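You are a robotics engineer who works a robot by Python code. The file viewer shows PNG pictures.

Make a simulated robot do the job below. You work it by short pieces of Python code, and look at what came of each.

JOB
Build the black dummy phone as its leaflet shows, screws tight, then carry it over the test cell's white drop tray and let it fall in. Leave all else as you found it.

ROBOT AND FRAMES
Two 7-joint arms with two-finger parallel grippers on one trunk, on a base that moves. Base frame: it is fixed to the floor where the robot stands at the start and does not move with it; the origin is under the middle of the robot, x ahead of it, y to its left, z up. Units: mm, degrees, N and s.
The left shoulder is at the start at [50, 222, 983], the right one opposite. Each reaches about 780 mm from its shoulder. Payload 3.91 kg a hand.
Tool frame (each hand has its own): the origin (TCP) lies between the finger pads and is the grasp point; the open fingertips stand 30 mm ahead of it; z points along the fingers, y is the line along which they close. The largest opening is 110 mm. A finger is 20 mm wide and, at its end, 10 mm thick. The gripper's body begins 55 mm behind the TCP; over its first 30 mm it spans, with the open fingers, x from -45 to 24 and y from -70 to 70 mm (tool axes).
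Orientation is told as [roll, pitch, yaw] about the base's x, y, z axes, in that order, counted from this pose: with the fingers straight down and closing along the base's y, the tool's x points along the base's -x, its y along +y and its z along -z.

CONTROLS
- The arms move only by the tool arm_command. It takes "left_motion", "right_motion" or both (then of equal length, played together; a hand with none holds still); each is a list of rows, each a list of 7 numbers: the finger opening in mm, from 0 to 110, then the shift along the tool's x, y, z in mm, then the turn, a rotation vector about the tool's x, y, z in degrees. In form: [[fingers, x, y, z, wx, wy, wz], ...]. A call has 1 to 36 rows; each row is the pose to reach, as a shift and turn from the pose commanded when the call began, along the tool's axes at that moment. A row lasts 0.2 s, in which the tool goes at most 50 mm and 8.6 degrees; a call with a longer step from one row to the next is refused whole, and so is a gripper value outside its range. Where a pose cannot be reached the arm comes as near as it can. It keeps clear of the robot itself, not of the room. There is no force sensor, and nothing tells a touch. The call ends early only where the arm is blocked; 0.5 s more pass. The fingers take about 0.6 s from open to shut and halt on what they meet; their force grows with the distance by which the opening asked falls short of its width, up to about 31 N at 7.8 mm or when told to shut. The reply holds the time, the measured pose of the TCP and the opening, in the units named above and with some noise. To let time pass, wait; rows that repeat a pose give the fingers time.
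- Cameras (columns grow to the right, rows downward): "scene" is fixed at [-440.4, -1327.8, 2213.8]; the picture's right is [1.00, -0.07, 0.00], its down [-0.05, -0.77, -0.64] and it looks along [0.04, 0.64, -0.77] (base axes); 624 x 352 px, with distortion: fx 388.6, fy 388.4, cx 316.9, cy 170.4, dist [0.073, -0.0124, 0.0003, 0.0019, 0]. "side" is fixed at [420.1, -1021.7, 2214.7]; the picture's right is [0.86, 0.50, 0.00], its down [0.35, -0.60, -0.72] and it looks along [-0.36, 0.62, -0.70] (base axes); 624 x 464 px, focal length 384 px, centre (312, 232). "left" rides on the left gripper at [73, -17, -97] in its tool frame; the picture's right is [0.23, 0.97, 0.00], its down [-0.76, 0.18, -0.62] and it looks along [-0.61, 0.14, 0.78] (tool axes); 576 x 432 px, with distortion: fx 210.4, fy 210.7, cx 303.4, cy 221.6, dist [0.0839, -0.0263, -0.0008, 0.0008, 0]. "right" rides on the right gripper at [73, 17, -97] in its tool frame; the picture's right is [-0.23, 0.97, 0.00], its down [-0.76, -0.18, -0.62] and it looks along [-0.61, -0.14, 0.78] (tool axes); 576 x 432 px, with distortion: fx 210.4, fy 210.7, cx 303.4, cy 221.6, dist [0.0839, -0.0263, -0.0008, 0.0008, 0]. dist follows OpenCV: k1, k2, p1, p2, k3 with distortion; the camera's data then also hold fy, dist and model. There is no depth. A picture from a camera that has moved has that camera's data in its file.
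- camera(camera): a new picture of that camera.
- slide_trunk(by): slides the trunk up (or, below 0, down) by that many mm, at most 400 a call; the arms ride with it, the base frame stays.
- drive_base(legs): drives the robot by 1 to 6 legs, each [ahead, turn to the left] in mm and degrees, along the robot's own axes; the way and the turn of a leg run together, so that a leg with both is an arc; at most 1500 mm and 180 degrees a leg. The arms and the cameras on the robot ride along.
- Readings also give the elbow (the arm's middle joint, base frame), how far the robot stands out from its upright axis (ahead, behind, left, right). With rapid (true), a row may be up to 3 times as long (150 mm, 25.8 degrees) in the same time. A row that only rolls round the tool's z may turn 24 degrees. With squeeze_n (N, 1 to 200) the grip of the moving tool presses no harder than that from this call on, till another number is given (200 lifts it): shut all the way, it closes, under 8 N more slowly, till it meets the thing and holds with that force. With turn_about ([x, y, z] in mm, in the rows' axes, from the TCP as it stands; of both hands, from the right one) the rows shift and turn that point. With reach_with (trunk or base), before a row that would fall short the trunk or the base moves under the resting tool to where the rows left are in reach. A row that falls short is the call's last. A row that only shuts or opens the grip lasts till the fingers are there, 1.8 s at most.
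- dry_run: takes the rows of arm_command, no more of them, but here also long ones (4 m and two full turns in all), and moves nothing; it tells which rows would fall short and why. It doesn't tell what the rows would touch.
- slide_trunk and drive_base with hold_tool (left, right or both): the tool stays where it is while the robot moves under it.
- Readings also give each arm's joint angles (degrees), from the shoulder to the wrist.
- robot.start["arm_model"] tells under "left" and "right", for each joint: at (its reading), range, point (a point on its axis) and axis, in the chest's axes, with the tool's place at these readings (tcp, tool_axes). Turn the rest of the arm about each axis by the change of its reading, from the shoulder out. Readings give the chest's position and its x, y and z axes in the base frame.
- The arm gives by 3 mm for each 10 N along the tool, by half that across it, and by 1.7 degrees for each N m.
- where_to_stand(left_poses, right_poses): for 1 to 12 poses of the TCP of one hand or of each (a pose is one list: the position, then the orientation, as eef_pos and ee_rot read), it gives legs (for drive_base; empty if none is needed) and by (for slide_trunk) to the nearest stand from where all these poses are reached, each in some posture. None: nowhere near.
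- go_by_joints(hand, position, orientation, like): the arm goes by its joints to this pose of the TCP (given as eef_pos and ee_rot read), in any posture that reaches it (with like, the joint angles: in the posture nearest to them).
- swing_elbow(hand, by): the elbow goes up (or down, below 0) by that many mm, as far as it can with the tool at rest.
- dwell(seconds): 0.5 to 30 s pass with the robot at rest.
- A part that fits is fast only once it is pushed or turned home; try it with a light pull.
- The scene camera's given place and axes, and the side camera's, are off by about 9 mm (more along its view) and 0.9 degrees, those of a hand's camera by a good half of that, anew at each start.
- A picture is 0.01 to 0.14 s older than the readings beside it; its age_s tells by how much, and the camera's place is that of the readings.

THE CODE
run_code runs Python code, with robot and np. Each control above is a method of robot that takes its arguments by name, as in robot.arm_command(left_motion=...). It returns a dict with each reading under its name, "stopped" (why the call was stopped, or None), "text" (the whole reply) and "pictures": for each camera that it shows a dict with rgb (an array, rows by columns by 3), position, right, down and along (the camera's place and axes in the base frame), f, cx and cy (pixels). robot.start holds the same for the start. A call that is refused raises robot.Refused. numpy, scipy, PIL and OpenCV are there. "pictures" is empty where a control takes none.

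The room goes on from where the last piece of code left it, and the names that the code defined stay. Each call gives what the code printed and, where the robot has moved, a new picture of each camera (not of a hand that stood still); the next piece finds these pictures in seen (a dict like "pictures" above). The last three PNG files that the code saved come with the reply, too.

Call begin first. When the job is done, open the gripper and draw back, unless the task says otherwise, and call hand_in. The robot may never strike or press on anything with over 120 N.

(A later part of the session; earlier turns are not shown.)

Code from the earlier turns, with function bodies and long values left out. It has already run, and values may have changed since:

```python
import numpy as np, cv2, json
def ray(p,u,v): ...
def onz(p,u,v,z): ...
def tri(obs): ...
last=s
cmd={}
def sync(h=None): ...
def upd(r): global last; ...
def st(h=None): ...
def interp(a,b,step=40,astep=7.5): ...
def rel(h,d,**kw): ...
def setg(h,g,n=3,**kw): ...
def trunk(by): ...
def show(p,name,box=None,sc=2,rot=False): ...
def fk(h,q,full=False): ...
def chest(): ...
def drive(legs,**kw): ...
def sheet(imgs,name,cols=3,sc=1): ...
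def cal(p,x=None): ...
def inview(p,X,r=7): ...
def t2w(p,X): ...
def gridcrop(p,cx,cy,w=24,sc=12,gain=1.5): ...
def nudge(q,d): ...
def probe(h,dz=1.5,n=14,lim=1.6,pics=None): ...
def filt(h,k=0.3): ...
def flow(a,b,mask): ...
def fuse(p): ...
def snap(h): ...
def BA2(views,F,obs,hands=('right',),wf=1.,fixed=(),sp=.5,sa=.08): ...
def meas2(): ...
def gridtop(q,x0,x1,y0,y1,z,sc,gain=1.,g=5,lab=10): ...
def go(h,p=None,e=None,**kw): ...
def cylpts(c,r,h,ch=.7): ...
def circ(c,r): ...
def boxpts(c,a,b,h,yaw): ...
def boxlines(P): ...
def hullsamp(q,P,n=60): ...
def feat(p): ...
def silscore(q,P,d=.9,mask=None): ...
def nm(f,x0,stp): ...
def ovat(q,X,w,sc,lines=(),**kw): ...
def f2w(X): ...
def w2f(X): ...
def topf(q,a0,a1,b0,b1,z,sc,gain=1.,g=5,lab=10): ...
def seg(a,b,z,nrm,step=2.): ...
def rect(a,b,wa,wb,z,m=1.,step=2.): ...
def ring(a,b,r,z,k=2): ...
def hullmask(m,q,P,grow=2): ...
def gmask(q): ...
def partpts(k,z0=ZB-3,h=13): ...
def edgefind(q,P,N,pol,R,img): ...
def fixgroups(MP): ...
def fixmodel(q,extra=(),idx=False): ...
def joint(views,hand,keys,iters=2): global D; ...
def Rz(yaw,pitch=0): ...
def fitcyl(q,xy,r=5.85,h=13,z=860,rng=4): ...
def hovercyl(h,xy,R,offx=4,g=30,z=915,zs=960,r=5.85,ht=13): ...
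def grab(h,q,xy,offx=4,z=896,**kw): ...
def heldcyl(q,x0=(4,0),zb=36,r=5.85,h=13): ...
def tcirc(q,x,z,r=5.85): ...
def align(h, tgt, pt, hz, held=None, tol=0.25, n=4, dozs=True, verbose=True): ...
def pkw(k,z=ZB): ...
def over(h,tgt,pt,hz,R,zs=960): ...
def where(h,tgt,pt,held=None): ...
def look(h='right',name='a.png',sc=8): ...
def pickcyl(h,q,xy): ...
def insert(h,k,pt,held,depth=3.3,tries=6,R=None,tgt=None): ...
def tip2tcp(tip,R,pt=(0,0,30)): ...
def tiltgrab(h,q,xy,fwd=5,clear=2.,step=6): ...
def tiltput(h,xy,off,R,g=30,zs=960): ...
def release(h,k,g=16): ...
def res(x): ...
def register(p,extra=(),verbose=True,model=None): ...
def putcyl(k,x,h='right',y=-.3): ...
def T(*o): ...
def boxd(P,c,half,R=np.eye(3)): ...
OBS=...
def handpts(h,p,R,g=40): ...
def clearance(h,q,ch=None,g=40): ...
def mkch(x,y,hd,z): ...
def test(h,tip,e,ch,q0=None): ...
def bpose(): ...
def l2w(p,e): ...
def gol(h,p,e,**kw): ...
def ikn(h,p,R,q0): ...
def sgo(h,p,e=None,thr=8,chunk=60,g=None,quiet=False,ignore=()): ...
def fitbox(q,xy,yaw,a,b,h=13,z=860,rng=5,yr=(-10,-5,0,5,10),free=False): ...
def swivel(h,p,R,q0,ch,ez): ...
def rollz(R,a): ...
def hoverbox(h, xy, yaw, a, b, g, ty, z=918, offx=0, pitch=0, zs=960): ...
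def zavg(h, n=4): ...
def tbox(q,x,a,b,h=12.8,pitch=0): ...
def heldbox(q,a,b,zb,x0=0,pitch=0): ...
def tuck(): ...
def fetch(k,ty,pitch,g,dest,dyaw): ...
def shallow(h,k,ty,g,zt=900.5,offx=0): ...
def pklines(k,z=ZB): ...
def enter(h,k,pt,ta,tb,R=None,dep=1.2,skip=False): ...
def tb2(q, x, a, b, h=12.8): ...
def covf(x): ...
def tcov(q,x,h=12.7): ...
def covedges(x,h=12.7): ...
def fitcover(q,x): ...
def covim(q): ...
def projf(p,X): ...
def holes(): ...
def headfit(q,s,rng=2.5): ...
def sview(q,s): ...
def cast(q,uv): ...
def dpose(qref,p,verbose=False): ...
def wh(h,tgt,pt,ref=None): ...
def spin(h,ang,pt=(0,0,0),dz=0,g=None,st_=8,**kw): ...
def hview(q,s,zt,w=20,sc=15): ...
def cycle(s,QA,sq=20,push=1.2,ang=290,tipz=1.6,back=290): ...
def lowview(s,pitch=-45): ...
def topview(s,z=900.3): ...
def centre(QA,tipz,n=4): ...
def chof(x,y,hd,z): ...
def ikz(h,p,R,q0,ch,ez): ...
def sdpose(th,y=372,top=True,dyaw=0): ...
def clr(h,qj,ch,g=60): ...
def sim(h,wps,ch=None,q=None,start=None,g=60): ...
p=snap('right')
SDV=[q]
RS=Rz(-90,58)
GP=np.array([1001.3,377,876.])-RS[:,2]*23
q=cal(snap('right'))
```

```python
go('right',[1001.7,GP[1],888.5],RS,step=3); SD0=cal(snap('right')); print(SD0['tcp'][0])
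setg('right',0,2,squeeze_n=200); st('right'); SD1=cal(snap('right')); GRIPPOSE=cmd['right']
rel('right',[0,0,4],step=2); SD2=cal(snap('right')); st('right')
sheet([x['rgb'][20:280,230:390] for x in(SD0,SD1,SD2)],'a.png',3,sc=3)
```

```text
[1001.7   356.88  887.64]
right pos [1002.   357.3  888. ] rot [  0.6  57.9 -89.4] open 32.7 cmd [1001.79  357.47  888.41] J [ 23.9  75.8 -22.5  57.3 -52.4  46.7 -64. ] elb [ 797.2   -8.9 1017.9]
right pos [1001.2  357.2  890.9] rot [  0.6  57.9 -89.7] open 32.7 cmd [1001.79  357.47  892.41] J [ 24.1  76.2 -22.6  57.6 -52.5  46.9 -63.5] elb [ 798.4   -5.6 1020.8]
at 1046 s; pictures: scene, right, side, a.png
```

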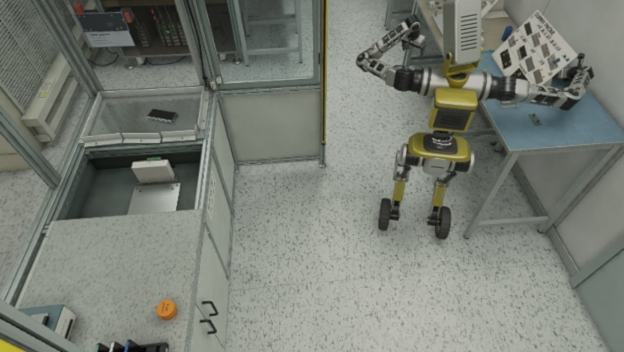

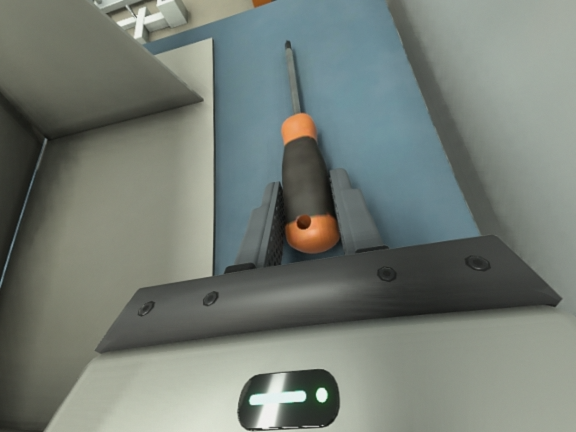

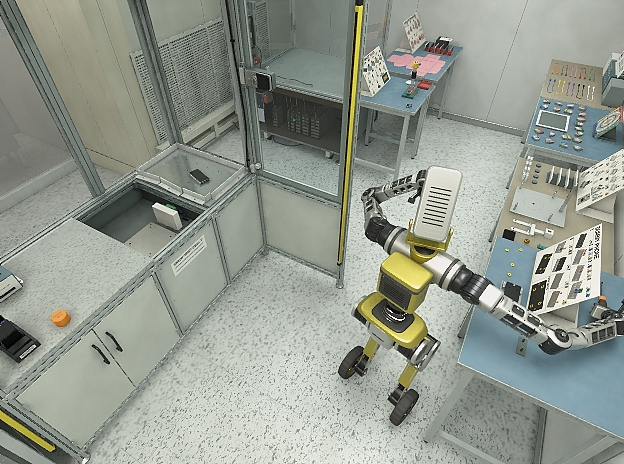

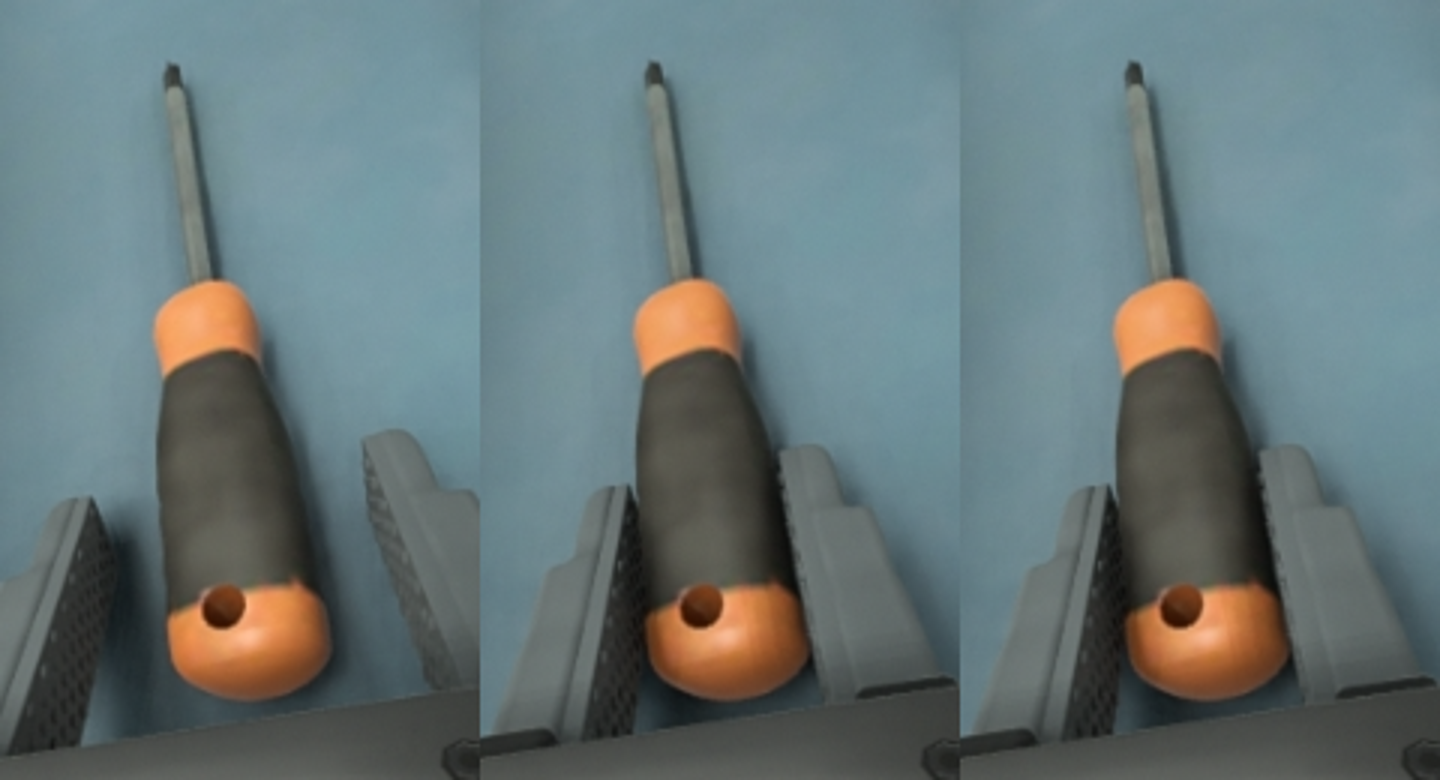

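```python
TIP=np.array([80.1,0,150.8]); AX=np.array([np.sin(np.radians(32)),0,np.cos(np.radians(32))])
def sdclear(p,R):
    X=np.array(p)+(TIP-np.linspace(0,190,12)[:,None]*AX)@R.T
    return sorted((round(float(boxd(X,*o).min())),k) for k,o in OBS.items() if k!='sd')[:2]
sgo('right',[1003,357,925],RS,thr=10,ignore=[('hand','sd')]); SDOBS=OBS.pop('sd')
sgo('right',[1003,240,945],RS,thr=10); sgo('right',[995,110,965],Rz(-90,55),thr=12)
trunk(95); st('right')
W2=[([985,20,1080],Rz(-90,15)),([870,-30,1100],Rz(-65,-15)),([760,20,1110],Rz(-25,-32)),([690,170,1120],Rz(20,-32)),([600,300,1130],Rz(70,-32))]
cur=cmd['right']
for p,R in W2:
    print(min(sdclear(*x) for x in interp(cur,(np.array(p,float),R),20,5))); cur=(np.array(p,float),R)
qq,cur=sim('right',W2,g=33)
```

```text
[1003.03  356.28  925.06] [ 27.2  78.9 -23.1  59.3 -54.3  49.2 -59. ] [(19, 'hand', 'gus2'), (24, 'hand', 'sd'), (45, 'fore', 'panel')] [ 800.92  -10.78 1036.57]
[1002.31  239.76  944.7 ] [ 21.8 107.6 -57.5  71.4   8.5  45.6 -95.4] [(42, 'hand', 'gus2'), (46, 'hand', 'wall'), (66, 'fore', 'wall')] [ 783.58  -72.91 1158.71]
[995.12 110.54 965.12] [  31.2  120.6  -80.9   73.7   18.5   59.4 -106.8] [(52, 'hand', 'wall'), (72, 'fore', 'wall'), (79, 'wrist', 'wall')] [ 748.64 -113.49 1206.09]
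right pos [ 996.4  111.6 1059.8] rot [ -0.4  55.2 -90.1] open 32.7 cmd [ 996.4  111.6 1059.8] J [  31.3  120.6  -80.9   73.7   18.4   59.3 -106.7] elb [ 748.1 -114.1 1299.9]
[(80, 'gus2'), (127, 'wall')]
[(74, 'table'), (165, 'panel')]
[(74, 'table'), (166, 'panel')]
[(59, 'panel'), (87, 'table')]
[(75, 'panel'), (91, 'table')]
[985, 20, 1080] [  3. 136. -74.  76.   1.  62. -94.] elb [ 722.  -43. 1381.] (54, 'hand', 'wall') err 0
[870, -30, 1100] [ 39. 147. -64. 113. -68.  75. -66.] elb [ 643. -166. 1375.] (82, 'hand', 'panel') err 0
[760, 20, 1110] [ 57. 144. -48. 144. -83.  92. -70.] elb [ 639. -212. 1321.] (97, 'hand', 'panel') err 20
[690, 170, 1120] [ 27. 112.   0. 144. -80.  99. -77.] elb [ 766.  -83. 1292.] (105, 'hand', 'panel') err 33
[600, 300, 1130] [  -7.  124.   29.  143.  -85.   64. -104.] elb [ 750.   -7. 1354.] (154, 'hand', 'panel') err 26
at 1053 s; pictures: scene, right, left, side
```

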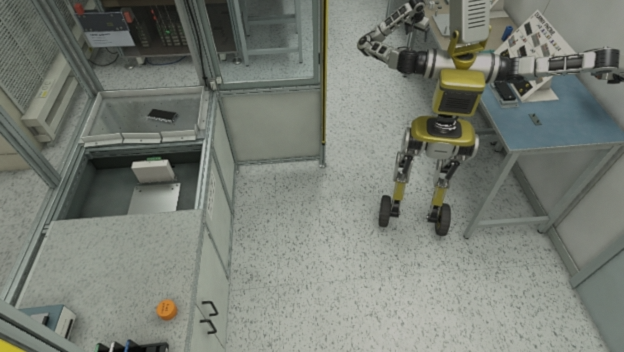

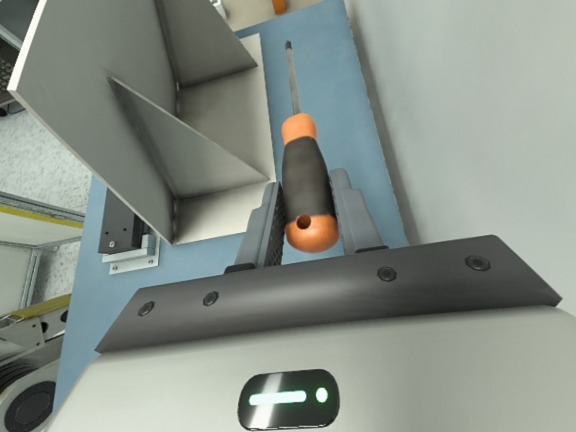

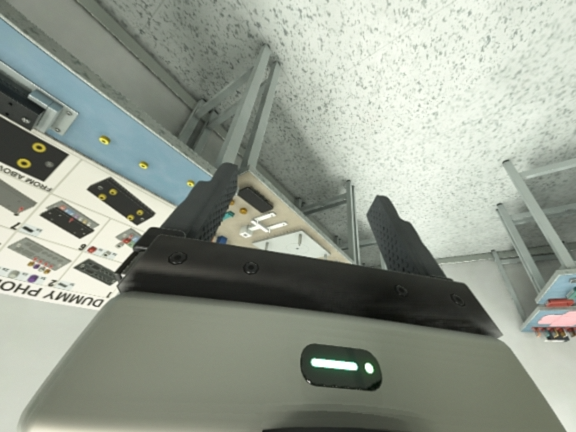

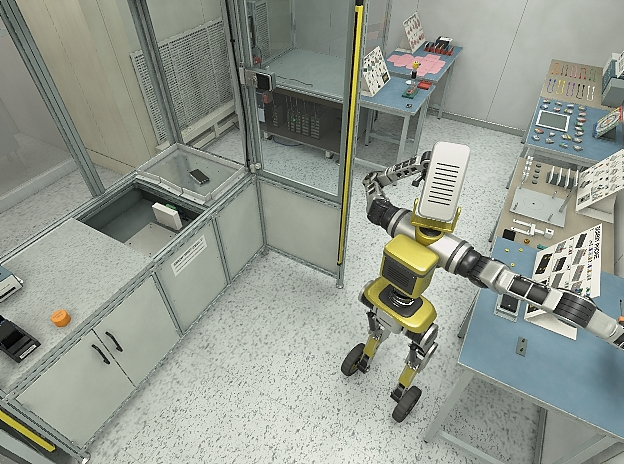

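```python
upd(robot.swing_elbow(hand='right',by=-80)); sync('right')
sgo('right',[985,20,1080],Rz(-90,15),thr=15); sgo('right',[870,-30,1100],Rz(-65,-15),thr=15)
drive([[0,-53]],hold_tool='right'); st('right'); st('left')
```

```text
[ 984.52   19.73 1079.73] [ 40.6 127.1 -69.1  76.9 -43.7  70.7 -67. ] [(64, 'hand', 'wall'), (85, 'fore', 'wall'), (92, 'wrist', 'wall')] [ 722.85 -142.35 1317.11]
[ 869.7   -29.85 1100.09] [ 42.7 145.4 -64.4 113.8 -71.   77.3 -63.7] [(82, 'hand', 'panel'), (143, 'wrist', 'panel'), (166, 'fore', 'panel')] [ 646.56 -175.5  1365.22]
None [] [280.0, 23.8, 21.8] [281.9, 24.7, 1188.2]
right pos [ 868.   -37.  1100.1] rot [  0.1 -15.1 -65.9] open 32.4 cmd [ 868.   -37.  1100.1] J [-57.4 146.9  54.4  78.  -73.   89.3 -57.5] elb [ 668.3 -216.6 1316.9]
left pos [ 585.2  338.5 1119. ] rot [  0.1 -19.8  -8.3] open 99.7 cmd [ 585.2  338.5 1119. ] J [  66.4   42.9  -36.5  123.5   80.2 -114.6   36.1] elb [ 371.5  510.  1110.7]
at 1069 s; pictures: scene, right, left, side
```

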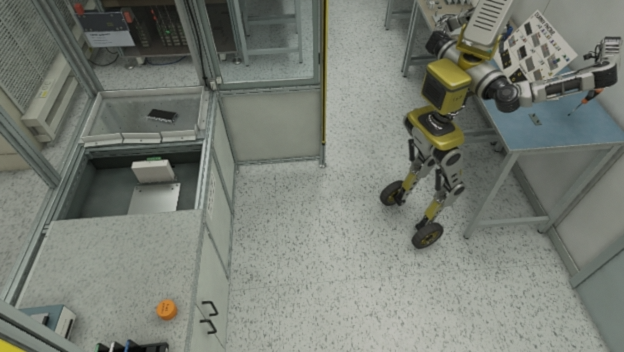

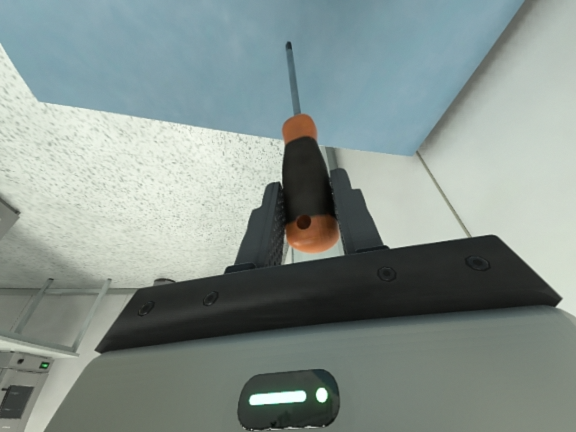

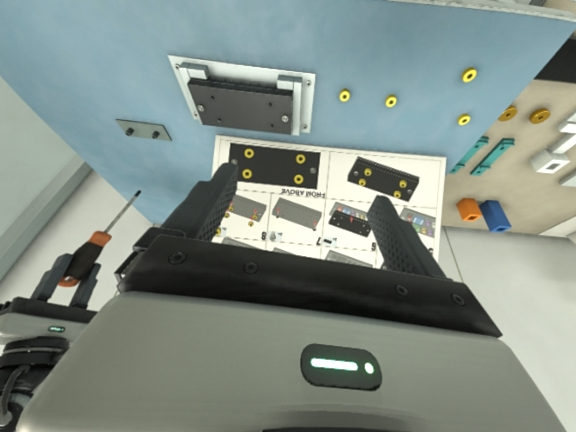

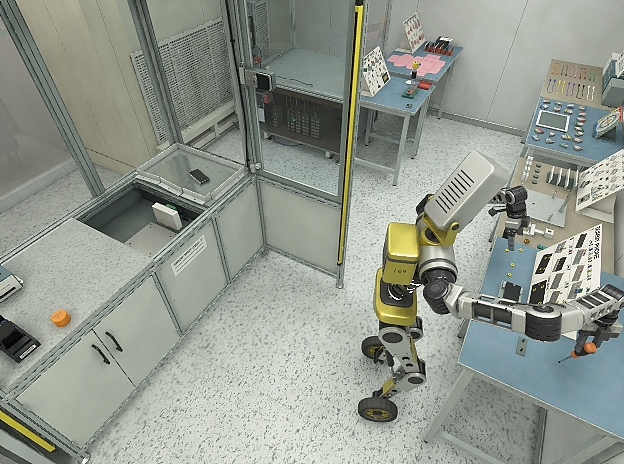

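```python
sgo('left',[590,450,1080],Rz(-30,-25),thr=15)
def sdp(tip,yaw,pitch=-32):
    R=Rz(yaw,pitch); return np.array(tip,float)-R@TIP,R
W3=[sdp([830,-20,940],-30),sdp([740,70,940],10),sdp([663,175,940],40)]
cur=cmd['right']
for p,R in W3:
    print(min(sdclear(*x) for x in interp(cur,(np.array(p,float),R),20,5))); cur=(np.array(p,float),R)
qq,cur=sim('right',W3,g=33)
qq2,cur=sim('right',[sdp([663,175,900],y) for y in(70,40,0,-40)]+[sdp([663,297,900],y) for y in(-40,0,40,70)],q=qq,start=cur,g=33)
```

```text
[ 590.33  449.58 1080.15] [ 55.9  62.9 -34.3 109.4  89.1 -93.4 -13. ] [(191, 'hand', 'gus1'), (192, 'hand', 'panel'), (217, 'hand', 'table')] [ 269.79  539.31 1121.72]
[(74, 'table'), (183, 'panel')]
[(80, 'table'), (102, 'panel')]
[(76, 'panel'), (80, 'table')]
[ 819.62  -14.01 1110.33] [-49. 146.  53. 105. -90.  84. -67.] elb [ 653. -231. 1348.] (96, 'hand', 'panel') err 0
[ 728.2    67.92 1110.33] [-49. 147.  63. 122. -95.  73. -82.] elb [ 651. -226. 1353.] (118, 'hand', 'panel') err 0
[ 653.82  167.3  1110.33] [ -66.  147.   83.  126. -102.   68. -102.] elb [ 685. -210. 1293.] (150, 'hand', 'panel') err 30
[ 658.9   163.74 1070.33] [ -66.  147.   73.  122.  -98.   52. -133.] elb [ 686. -210. 1290.] (134, 'hand', 'panel') err 19
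[ 653.82  167.3  1070.33] [ -66.  147.   75.  128. -108.   62.  -98.] elb [ 686. -210. 1291.] (136, 'hand', 'panel') err 34
[ 651.02  175.   1070.33] [ -66.  147.   78.  128. -104.   72.  -65.] elb [ 686. -210. 1292.] (146, 'hand', 'panel') err 84
[ 653.82  182.7  1070.33] [-66. 147.  79. 122. -91.  78. -34.] elb [ 686. -210. 1292.] (144, 'hand', 'panel') err 125
[ 653.82  304.7  1070.33] [-66. 147.  77. 119. -95.  59. -37.] elb [ 686. -210. 1291.] (138, 'hand', 'panel') err 208
[ 651.02  297.   1070.33] [ -66.  147.   75.  122. -107.   53.  -69.] elb [ 686. -210. 1291.] (135, 'hand', 'panel') err 199
[ 653.82  289.3  1070.33] [ -66.  147.   72.  121. -109.   42. -103.] elb [ 686. -210. 1290.] (122, 'hand', 'panel') err 156
[ 658.9   285.74 1070.33] [ -66.  147.   70.  118.  -99.   33. -137.] elb [ 687. -210. 1289.] (120, 'hand', 'panel') err 113
at 1071 s; pictures: scene, left, side
```

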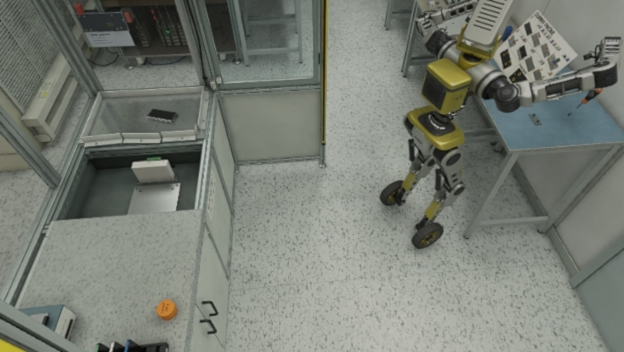

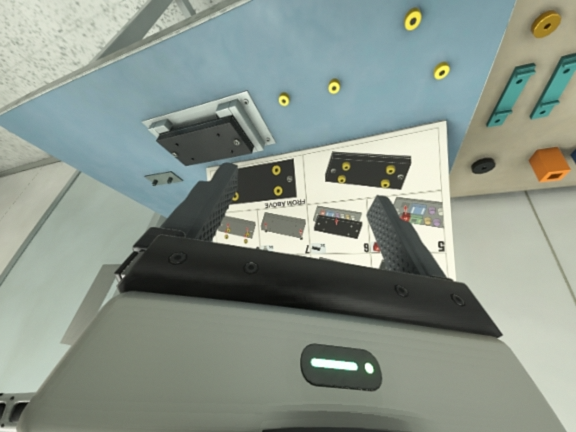

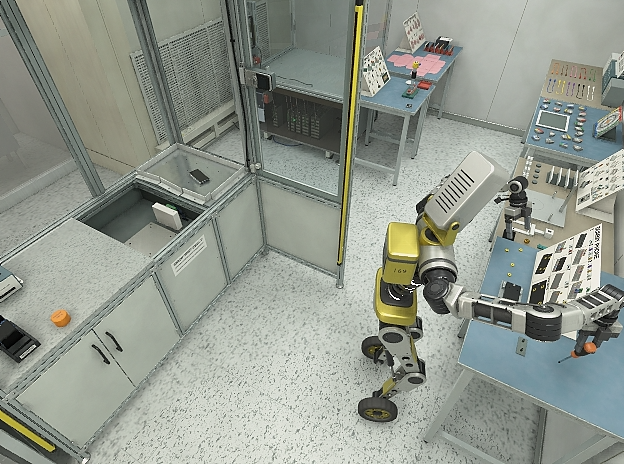

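```python
sgo('right',[800,-230,1130],Rz(-45,-28),thr=15); sgo('right',[740,-330,1150],Rz(-35,-32),thr=15)
r=upd(robot.swing_elbow(hand='right',by=-120)); sync('right'); st('right')
q0=np.array(last['right_joint angles'])
for ez in(-60,0,60):
    qj,er=ikz('right',cmd['right'][0],cmd['right'][1],np.array([90,70,-90,100,-90,80,-70.]),chest(),ez); c,Rc=chest()
    dev=[c+Rc@fk('right',q0+(qj-q0)*t)[0]-cmd['right'][0] for t in np.linspace(0,1,11)]
    print(qj.round(),round(er,1),np.abs(dev).max(0).round())
```

```text
[ 800.15 -229.7  1129.52] [-28.3 107.4  41.1 115.7 -98.7  99.3 -80. ] [(258, 'hand', 'wall'), (272, 'hand', 'table'), (296, 'upper', 'table')] [ 570.01 -400.48 1272.  ]
[ 740.45 -329.7  1150.15] [ -41.7   77.6   76.7  126.6 -112.   115.6 -111.9] [(288, 'upper', 'table'), (319, 'hand', 'table'), (330, 'hand', 'wall')] [ 493.67 -446.27 1150.35]
right pos [ 741.6 -329.4 1150.6] rot [ -0.2 -32.2 -34.8] open 32.4 cmd [ 741.6 -329.4 1150.6] J [ -41.6   77.6   76.6  126.5 -112.1  115.7 -112. ] elb [ 492.2 -447.  1148.8]
[ 136.  102. -101.  127. -112.  115. -112.] 0.1 [24. 55. 44.]
[  99.  103.  -69.  127. -107.  107. -109.] 0.0 [26. 62. 30.]
[  61.  111.  -40.  127. -100.   94. -106.] 0.0 [31. 77. 19.]
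at 1076 s; pictures: scene, right, side
```

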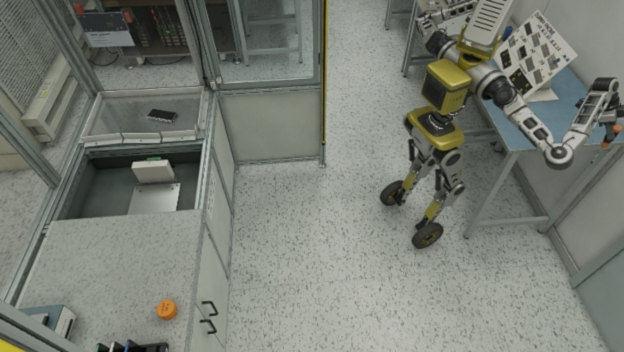

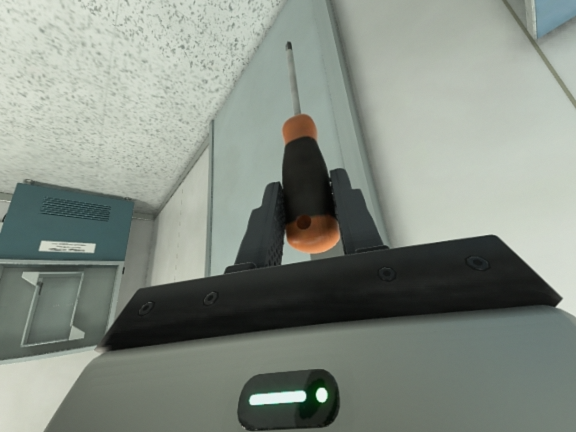

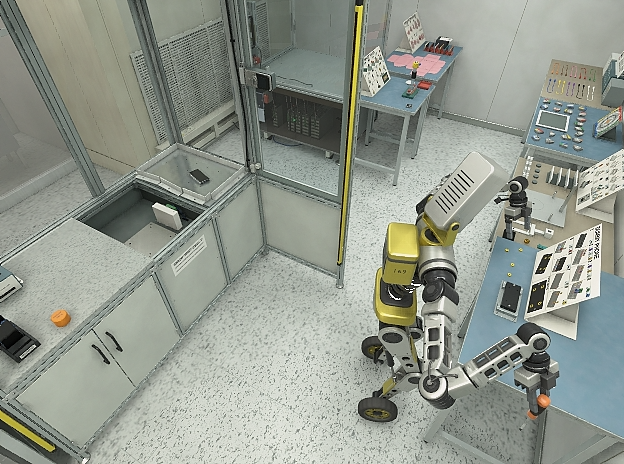

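```python
r=upd(robot.go_by_joints(hand='right',position=[770,-280,1150],orientation=[0,-30,-30],like=[95,92,-72,122,-105,103,-100])); sync('right'); st('right'); print(r['stopped'])
W3=[sdp([780,-100,960],-10),sdp([720,60,950],15),sdp([663,175,940],30)]
qq,cur=sim('right',W3,g=33)
qq2,cur=sim('right',[sdp([663,175,900],y) for y in(70,40,0,-40)]+[sdp([663,297,900],y) for y in(-40,0,40,70)],q=qq,start=cur,g=33)
```

```text
right pos [ 770.  -279.9 1150.1] rot [ -0.3 -30.3 -29.8] open 32.4 cmd [ 770.  -279.9 1150.1] J [  62.9   93.5  -35.2  122.9 -104.3  106.7 -105.7] elb [ 521.3 -437.6 1199.6]
None
[ 768.2   -97.92 1130.33] [  81.   62.  -55.  128. -111.  115.  -96.] elb [ 646. -341. 1170.] (225, 'hand', 'panel') err 0
[ 708.43   56.9  1120.33] [  85.   36.  -62.  127. -112.  113.  -95.] elb [ 701. -220. 1170.] (164, 'hand', 'panel') err 0
[ 652.62  169.01 1110.33] [  87.   16.  -69.  119. -116.  109.  -97.] elb [ 704. -115. 1173.] (166, 'hand', 'panel') err 0
[ 658.9   163.74 1070.33] [  78.   31.  -66.  122. -111.   85. -142.] elb [ 702. -191. 1132.] (134, 'hand', 'panel') err 0
[ 653.82  167.3  1070.33] [  80.   21.  -70.  123. -121.  101. -107.] elb [ 704. -140. 1140.] (137, 'hand', 'panel') err 0
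[ 651.02  175.   1070.33] [  90.    8.  -81.  110. -115.  115.  -64.] elb [ 694.  -72. 1187.] (150, 'hand', 'panel') err 0
[ 653.82  182.7  1070.33] [102.  -2. -93.  89. -94. 115. -31.] elb [ 668.  -26. 1243.] (144, 'hand', 'panel') err 0
[ 653.82  304.7  1070.33] [  99.  -23.  -90.   54. -104.  112.  -46.] elb [ 604.   61. 1222.] (141, 'hand', 'gus2') err 15
[ 651.02  297.   1070.33] [ 100.  -13.  -90.   77. -110.  101.  -71.] elb [ 639.   22. 1230.] (148, 'hand', 'panel') err 4
[ 653.82  289.3  1070.33] [  98.    2.  -89.   95. -113.   83. -103.] elb [ 680.  -45. 1226.] (143, 'hand', 'gus2') err 0
[ 658.9   285.74 1070.33] [  95.   11.  -86.   98. -105.   70. -138.] elb [ 697.  -87. 1208.] (129, 'hand', 'gus2') err 0
at 1082 s; pictures: scene, right, side
```

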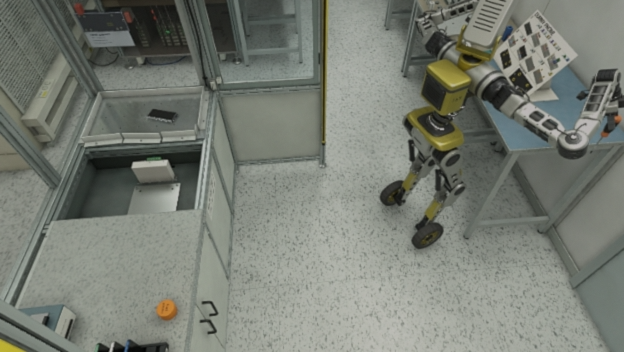

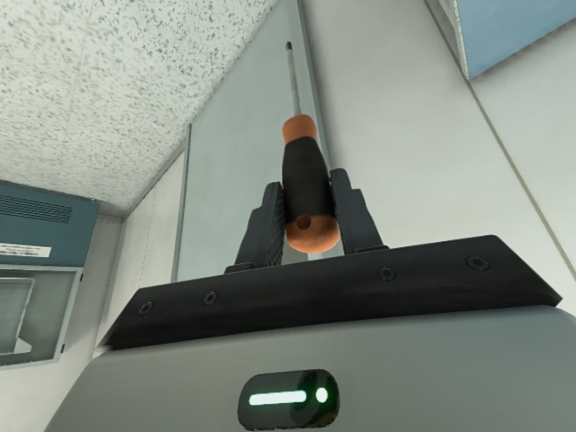

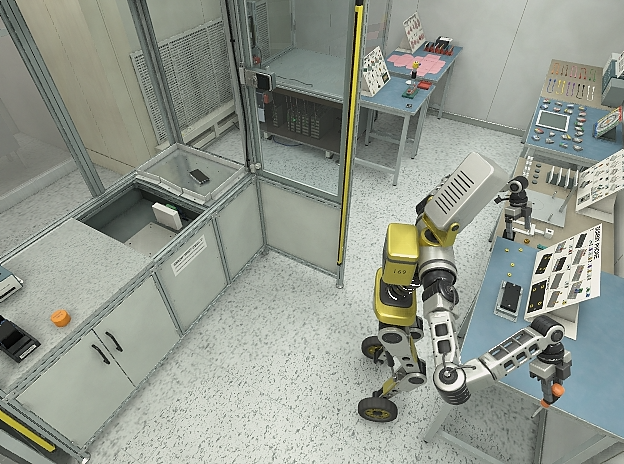

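```python
trunk(40)
for tip,y in[([780,-100,990],-10),([720,60,970],20),([663,175,945],60)]:
    sgo('right',*sdp(tip,y),thr=15,quiet=True)
st('right')
sgo('left',[630,400,1010],Rz(-80,-55),thr=15); sgo('left',[650,330,975],Rz(-90,-60),thr=15); sgo('left',[650,245,950],Rz(-90,-60),thr=15)
HD={-1:f2w([-0.7,-61.1,900.3]),1:f2w([0.0,61.6,900.3])}
go('right',*sdp(HD[-1]+[0,0,15],60),step=10)
def both(s,w=26,sc=12):
    qr=cal(snap('right')); ql=cal(snap('left')); T=t2w(qr,TIP)[0]; c=HD[s]; L=[circ(c,3.7),(t2w(qr,[TIP,TIP-AX*25]),(0,255,0))]
    m=(c+T)/2
    return qr,ql,[ovat(qr,m,w,sc,rot=True,gain=1.4),ovat(ql,m,w,sc,rot=True,gain=1.4),ovat(qr,m,w,sc,L,rot=True,gain=1.4),ovat(ql,m,w,sc,L,rot=True,gain=1.4)]
qr,ql,I=both(-1); sheet(I,'a.png',2)
```

```text
right pos [ 658.4  164.  1115.8] rot [  0.  -31.9  59.7] open 32.4 cmd [ 657.43  164.44 1115.47] J [  88.7   30.2  -77.   122.6 -110.1   82.1 -125.9] elb [ 703.  -187.1 1221.4]
[ 630.09  400.06 1010.15] [ 43.8  45.  -33.2  78.1 110.8 -94.  -79.9] [(97, 'hand', 'panel'), (118, 'hand', 'table'), (129, 'hand', 'gus1')] [ 322.69  499.81 1075.26]
[649.97 329.91 975.06] [ 44.1  33.9 -37.9  72.9 108.4 -95.6 -85.8] [(61, 'hand', 'panel'), (72, 'hand', 'table'), (105, 'wrist', 'panel')] [ 362.97  465.44 1049.83]
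[649.97 245.09 949.7 ] [ 39.7  29.3 -42.5  81.8 104.6 -85.3 -79.5] [(48, 'hand', 'table'), (49, 'hand', 'panel'), (92, 'wrist', 'panel')] [ 364.84  442.67 1024.98]
at 1101 s; pictures: scene, right, left, side, a.png
```

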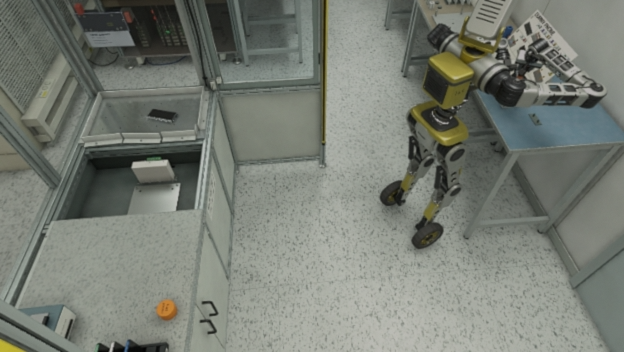

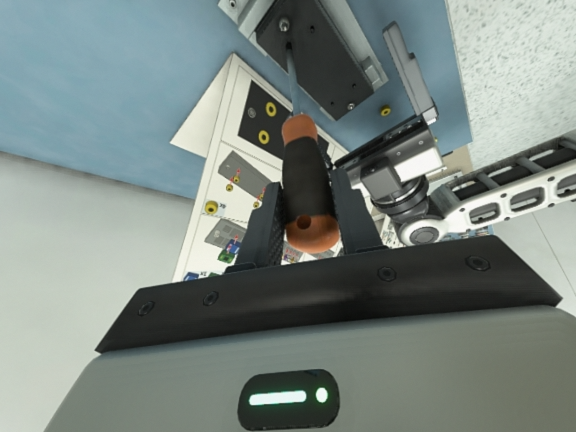

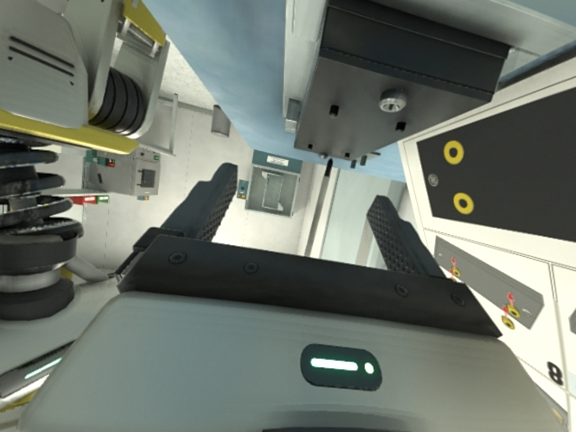

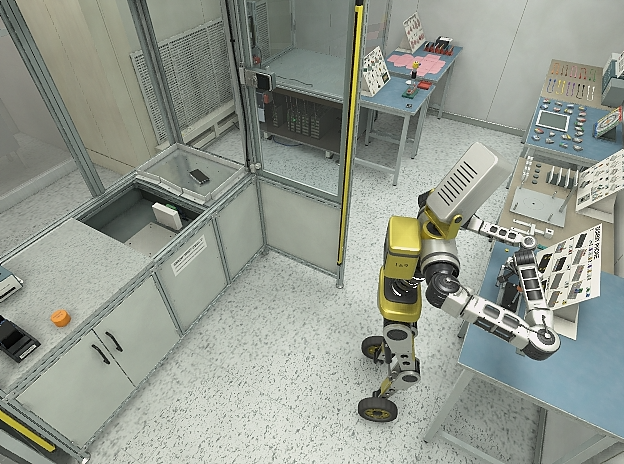

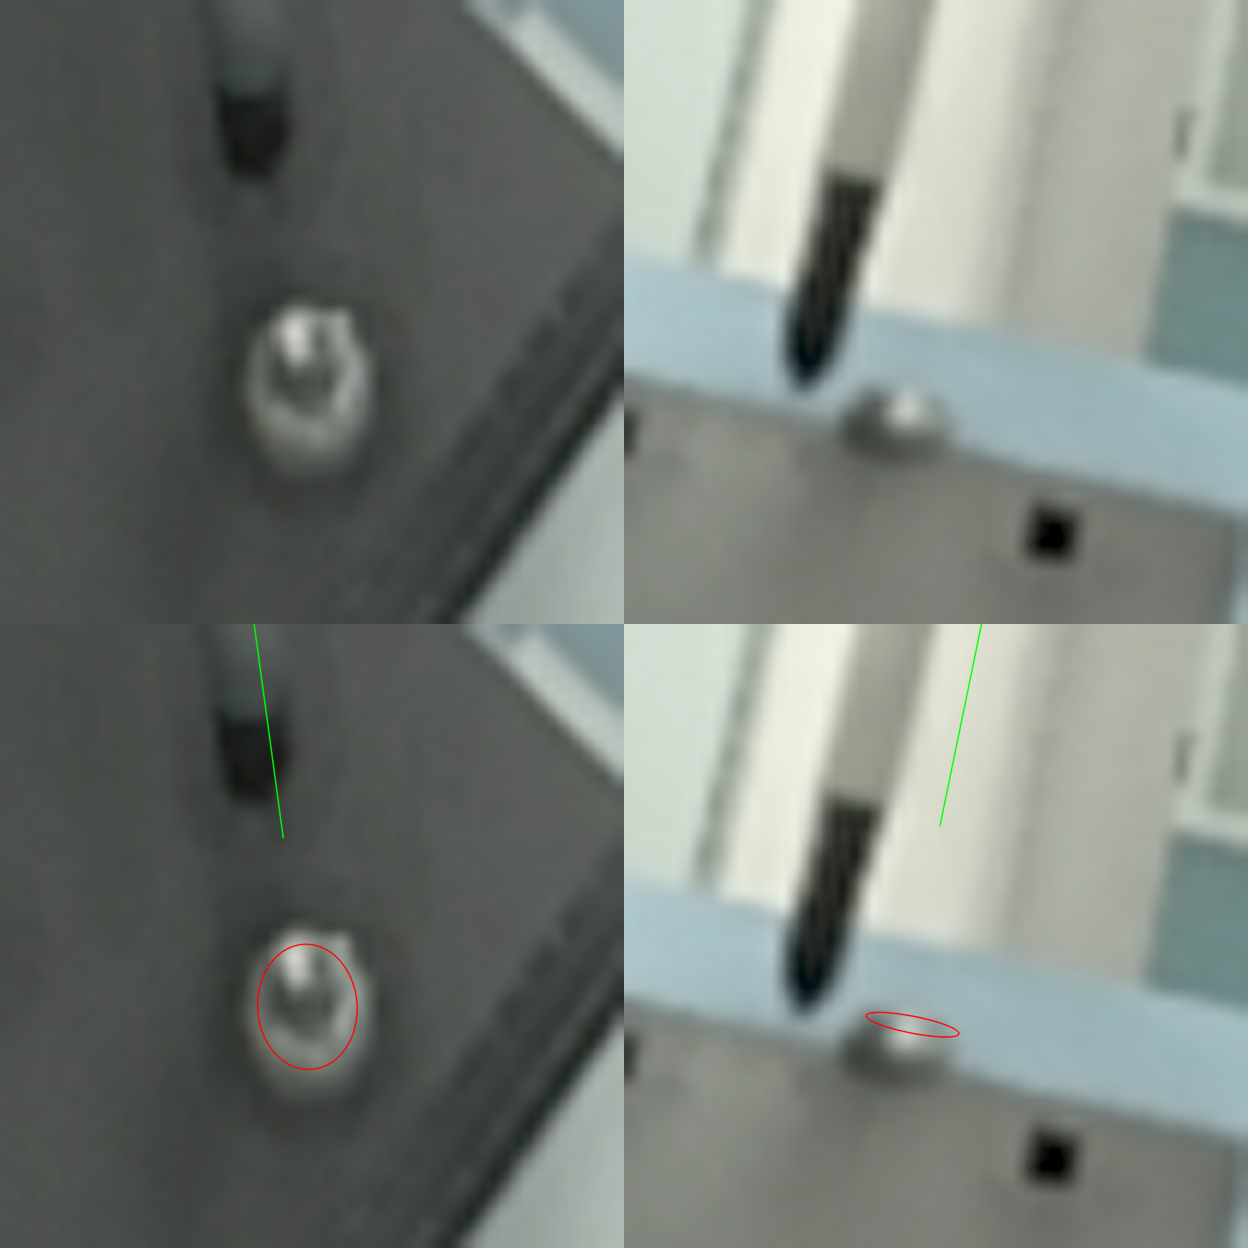

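```python
rel('right',[0,0,12],step=6)
def uncrop(q,m,X,Y,w=26,sc=12):
    u,v=projf(q,m)[0]; x0,y0,x1,y1=[int(t) for t in(u-w,v-w,u+w,v+w)]; x0=max(x0,0); y0=max(y0,0)
    return x1-(X+.5)/sc-.5, y1-(Y+.5)/sc-.5
m=(HD[-1]+t2w(qr,TIP)[0])/2
Ht,er=tri([(qr,*uncrop(qr,m,308,372)),(ql,*uncrop(ql,m,897-624,398))]); print('head',Ht,er,HD[-1])
Tt,er=tri([(qr,*uncrop(qr,m,256,183)),(ql,*uncrop(ql,m,803-624,390))]); print('tip',Tt,er, qr['tcp'][1].T@(Tt-qr['tcp'][0]))
Bt,er=tri([(qr,*uncrop(qr,m,251,70)),(ql,*uncrop(ql,m,852-624,175))]); print('black end',Bt,er)
# with the pictures on the bench
for x in(SD0,): 
    o,r=ray(x,287.7,40.5); print([ (z,(o+r*(z-o[2])/r[2]).round(1)) for z in(876,870,866,863)])
print(uncrop(qr,m,256,183))
show(ql,'a.png',box=(260,120,400,280),sc=6,rot=True); show(qr,'b.png',box=(240,0,360,140),sc=7,rot=True)
```

```text
head [664.32 175.14 900.17] [0.3, 0.3] [663.5 174.7 900.3]
tip [669.58 185.82 901.11] [0.2, 0.2] [ 78.26   0.35 168.92]
black end [669.44 183.82 916.61] [0.6, 0.6]
[(876, array([1003.2,  523.2,  876. ])), (870, array([1002.7,  533.2,  870. ])), (866, array([1002.3,  539.9,  866. ])), (863, array([1002. ,  544.9,  863. ]))]
(288.125, 41.208333333333336)
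at 1102 s; pictures: scene, right, side, a.png, b.png
```

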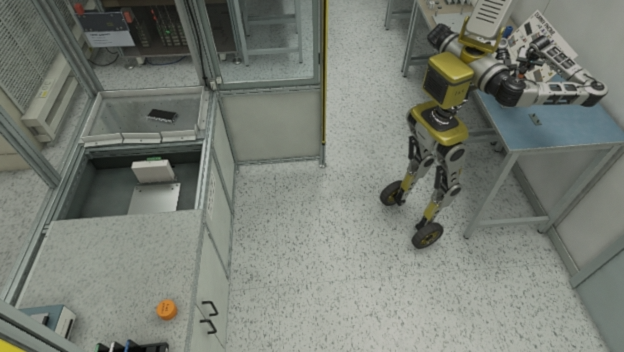

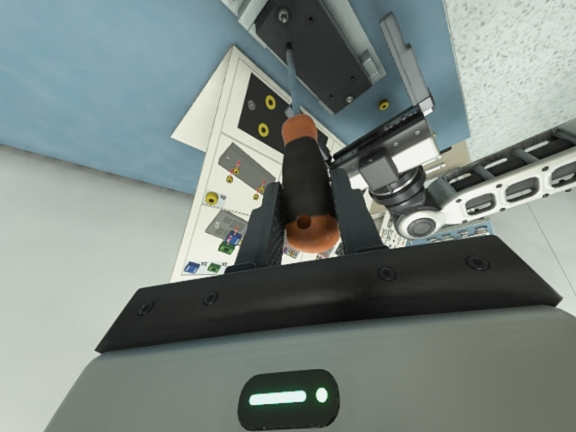

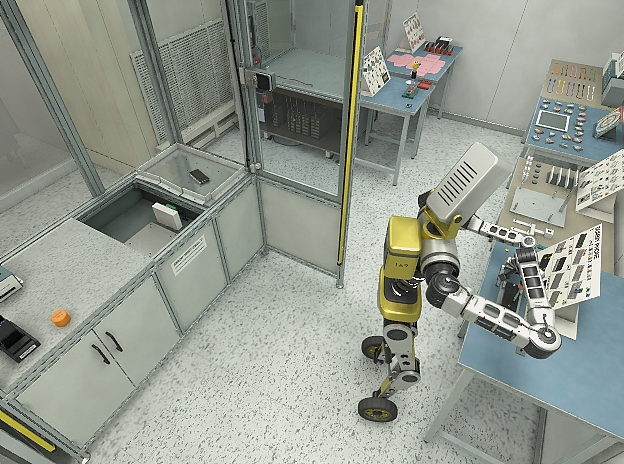

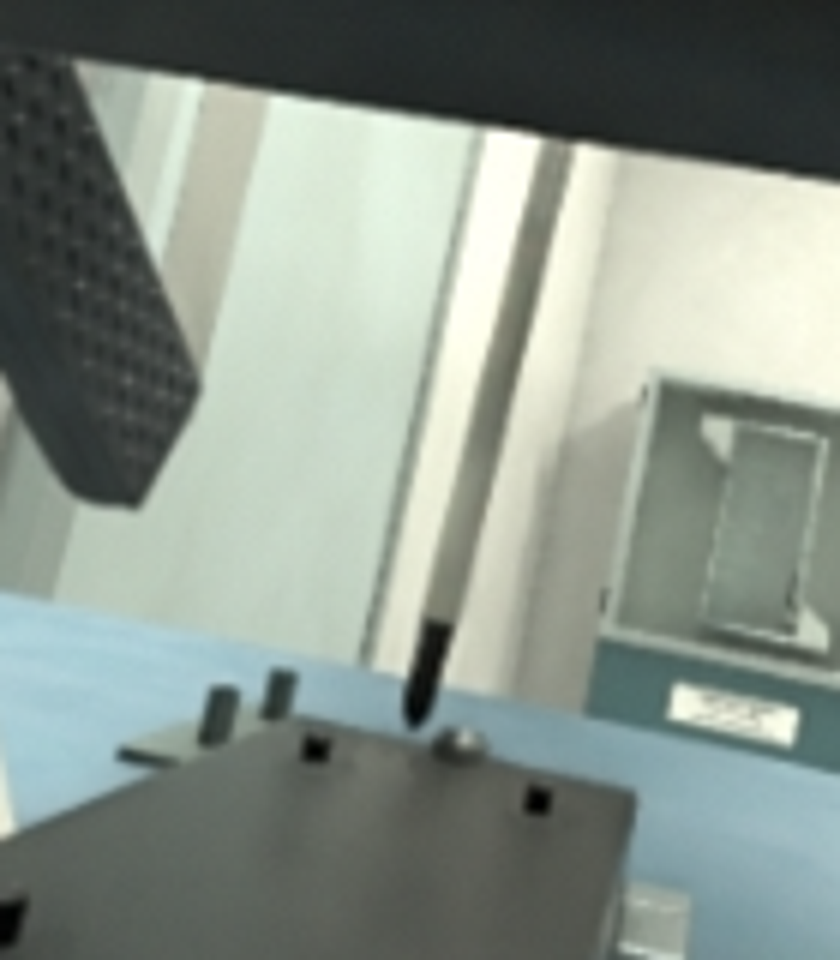

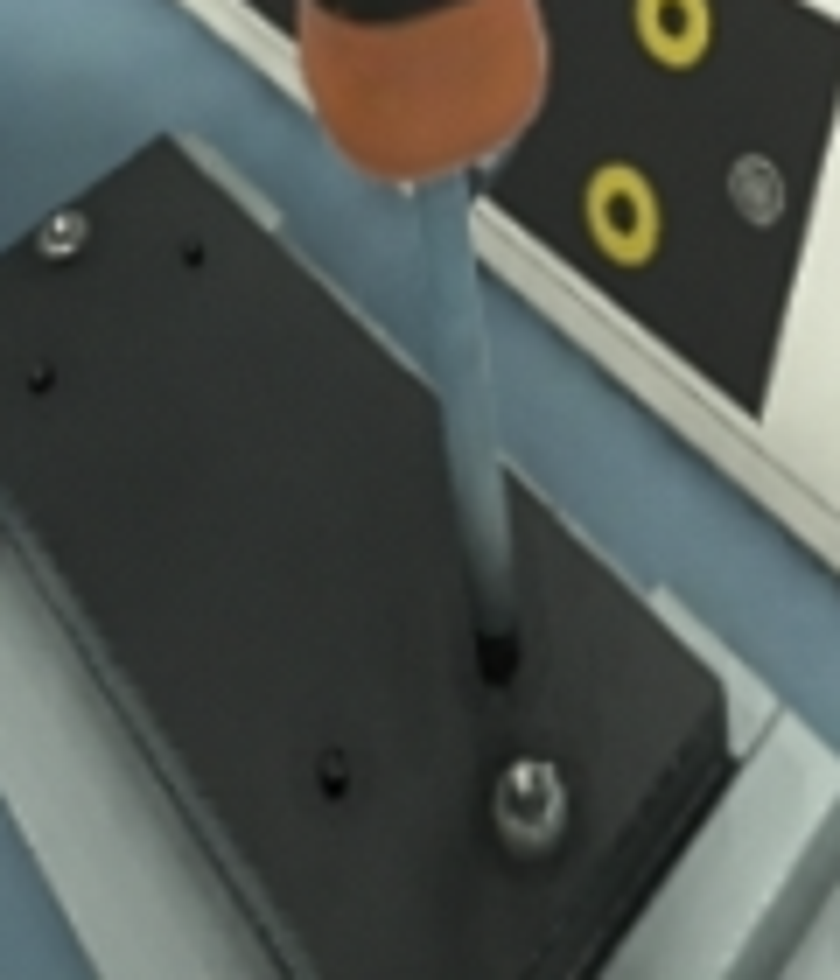

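```python
TIP=np.array([78.3,0.3,168.9]); AX=TIP-[0,0,23]; AX/=np.linalg.norm(AX); PS=-np.degrees(np.arctan2(AX[0],AX[2])); print(PS)
go('right',*sdp(HD[-1]+[0,0,12],75,PS),step=8,astep=4); go('right',*sdp(HD[-1]+[0,0,3.5],75,PS),step=3)
go('left',[650,232,946],step=8)
def both(s,w=16,sc=20):
    qr=cal(snap('right')); ql=cal(snap('left')); T=t2w(qr,TIP)[0]; c=HD[s]; L=[circ(c,3.7),(t2w(qr,[TIP,TIP-AX*25]),(0,255,0))]
    m=c+[0,0,3]; print('tip-head by readings',T-c,'cmd',cmd['right'][0]+cmd['right'][1]@TIP-c)
    return qr,ql,[ovat(qr,m,w,sc,rot=True,gain=1.6),ovat(ql,m,w,sc,rot=True,gain=1.4),ovat(qr,m,w,sc,L,rot=True,gain=1.6),ovat(ql,m,w,sc,L,rot=True,gain=1.4)]
qr,ql,I=both(-1); sheet(I,'a.png',2); st('right')
```

```text
-28.22107418683603
tip-head by readings [ 0.63 -0.57  3.48] cmd [ 0.3  -0.31  3.29]
right pos [ 661.9  163.8 1089.3] rot [ -0.1 -28.1  75. ] open 32.4 cmd [ 661.16  164.08 1089.45] J [  85.9   32.5  -77.9  118.6 -103.6   76.7 -146.9] elb [ 703.9 -201.8 1205. ]
at 1105 s; pictures: scene, right, left, side, a.png
```

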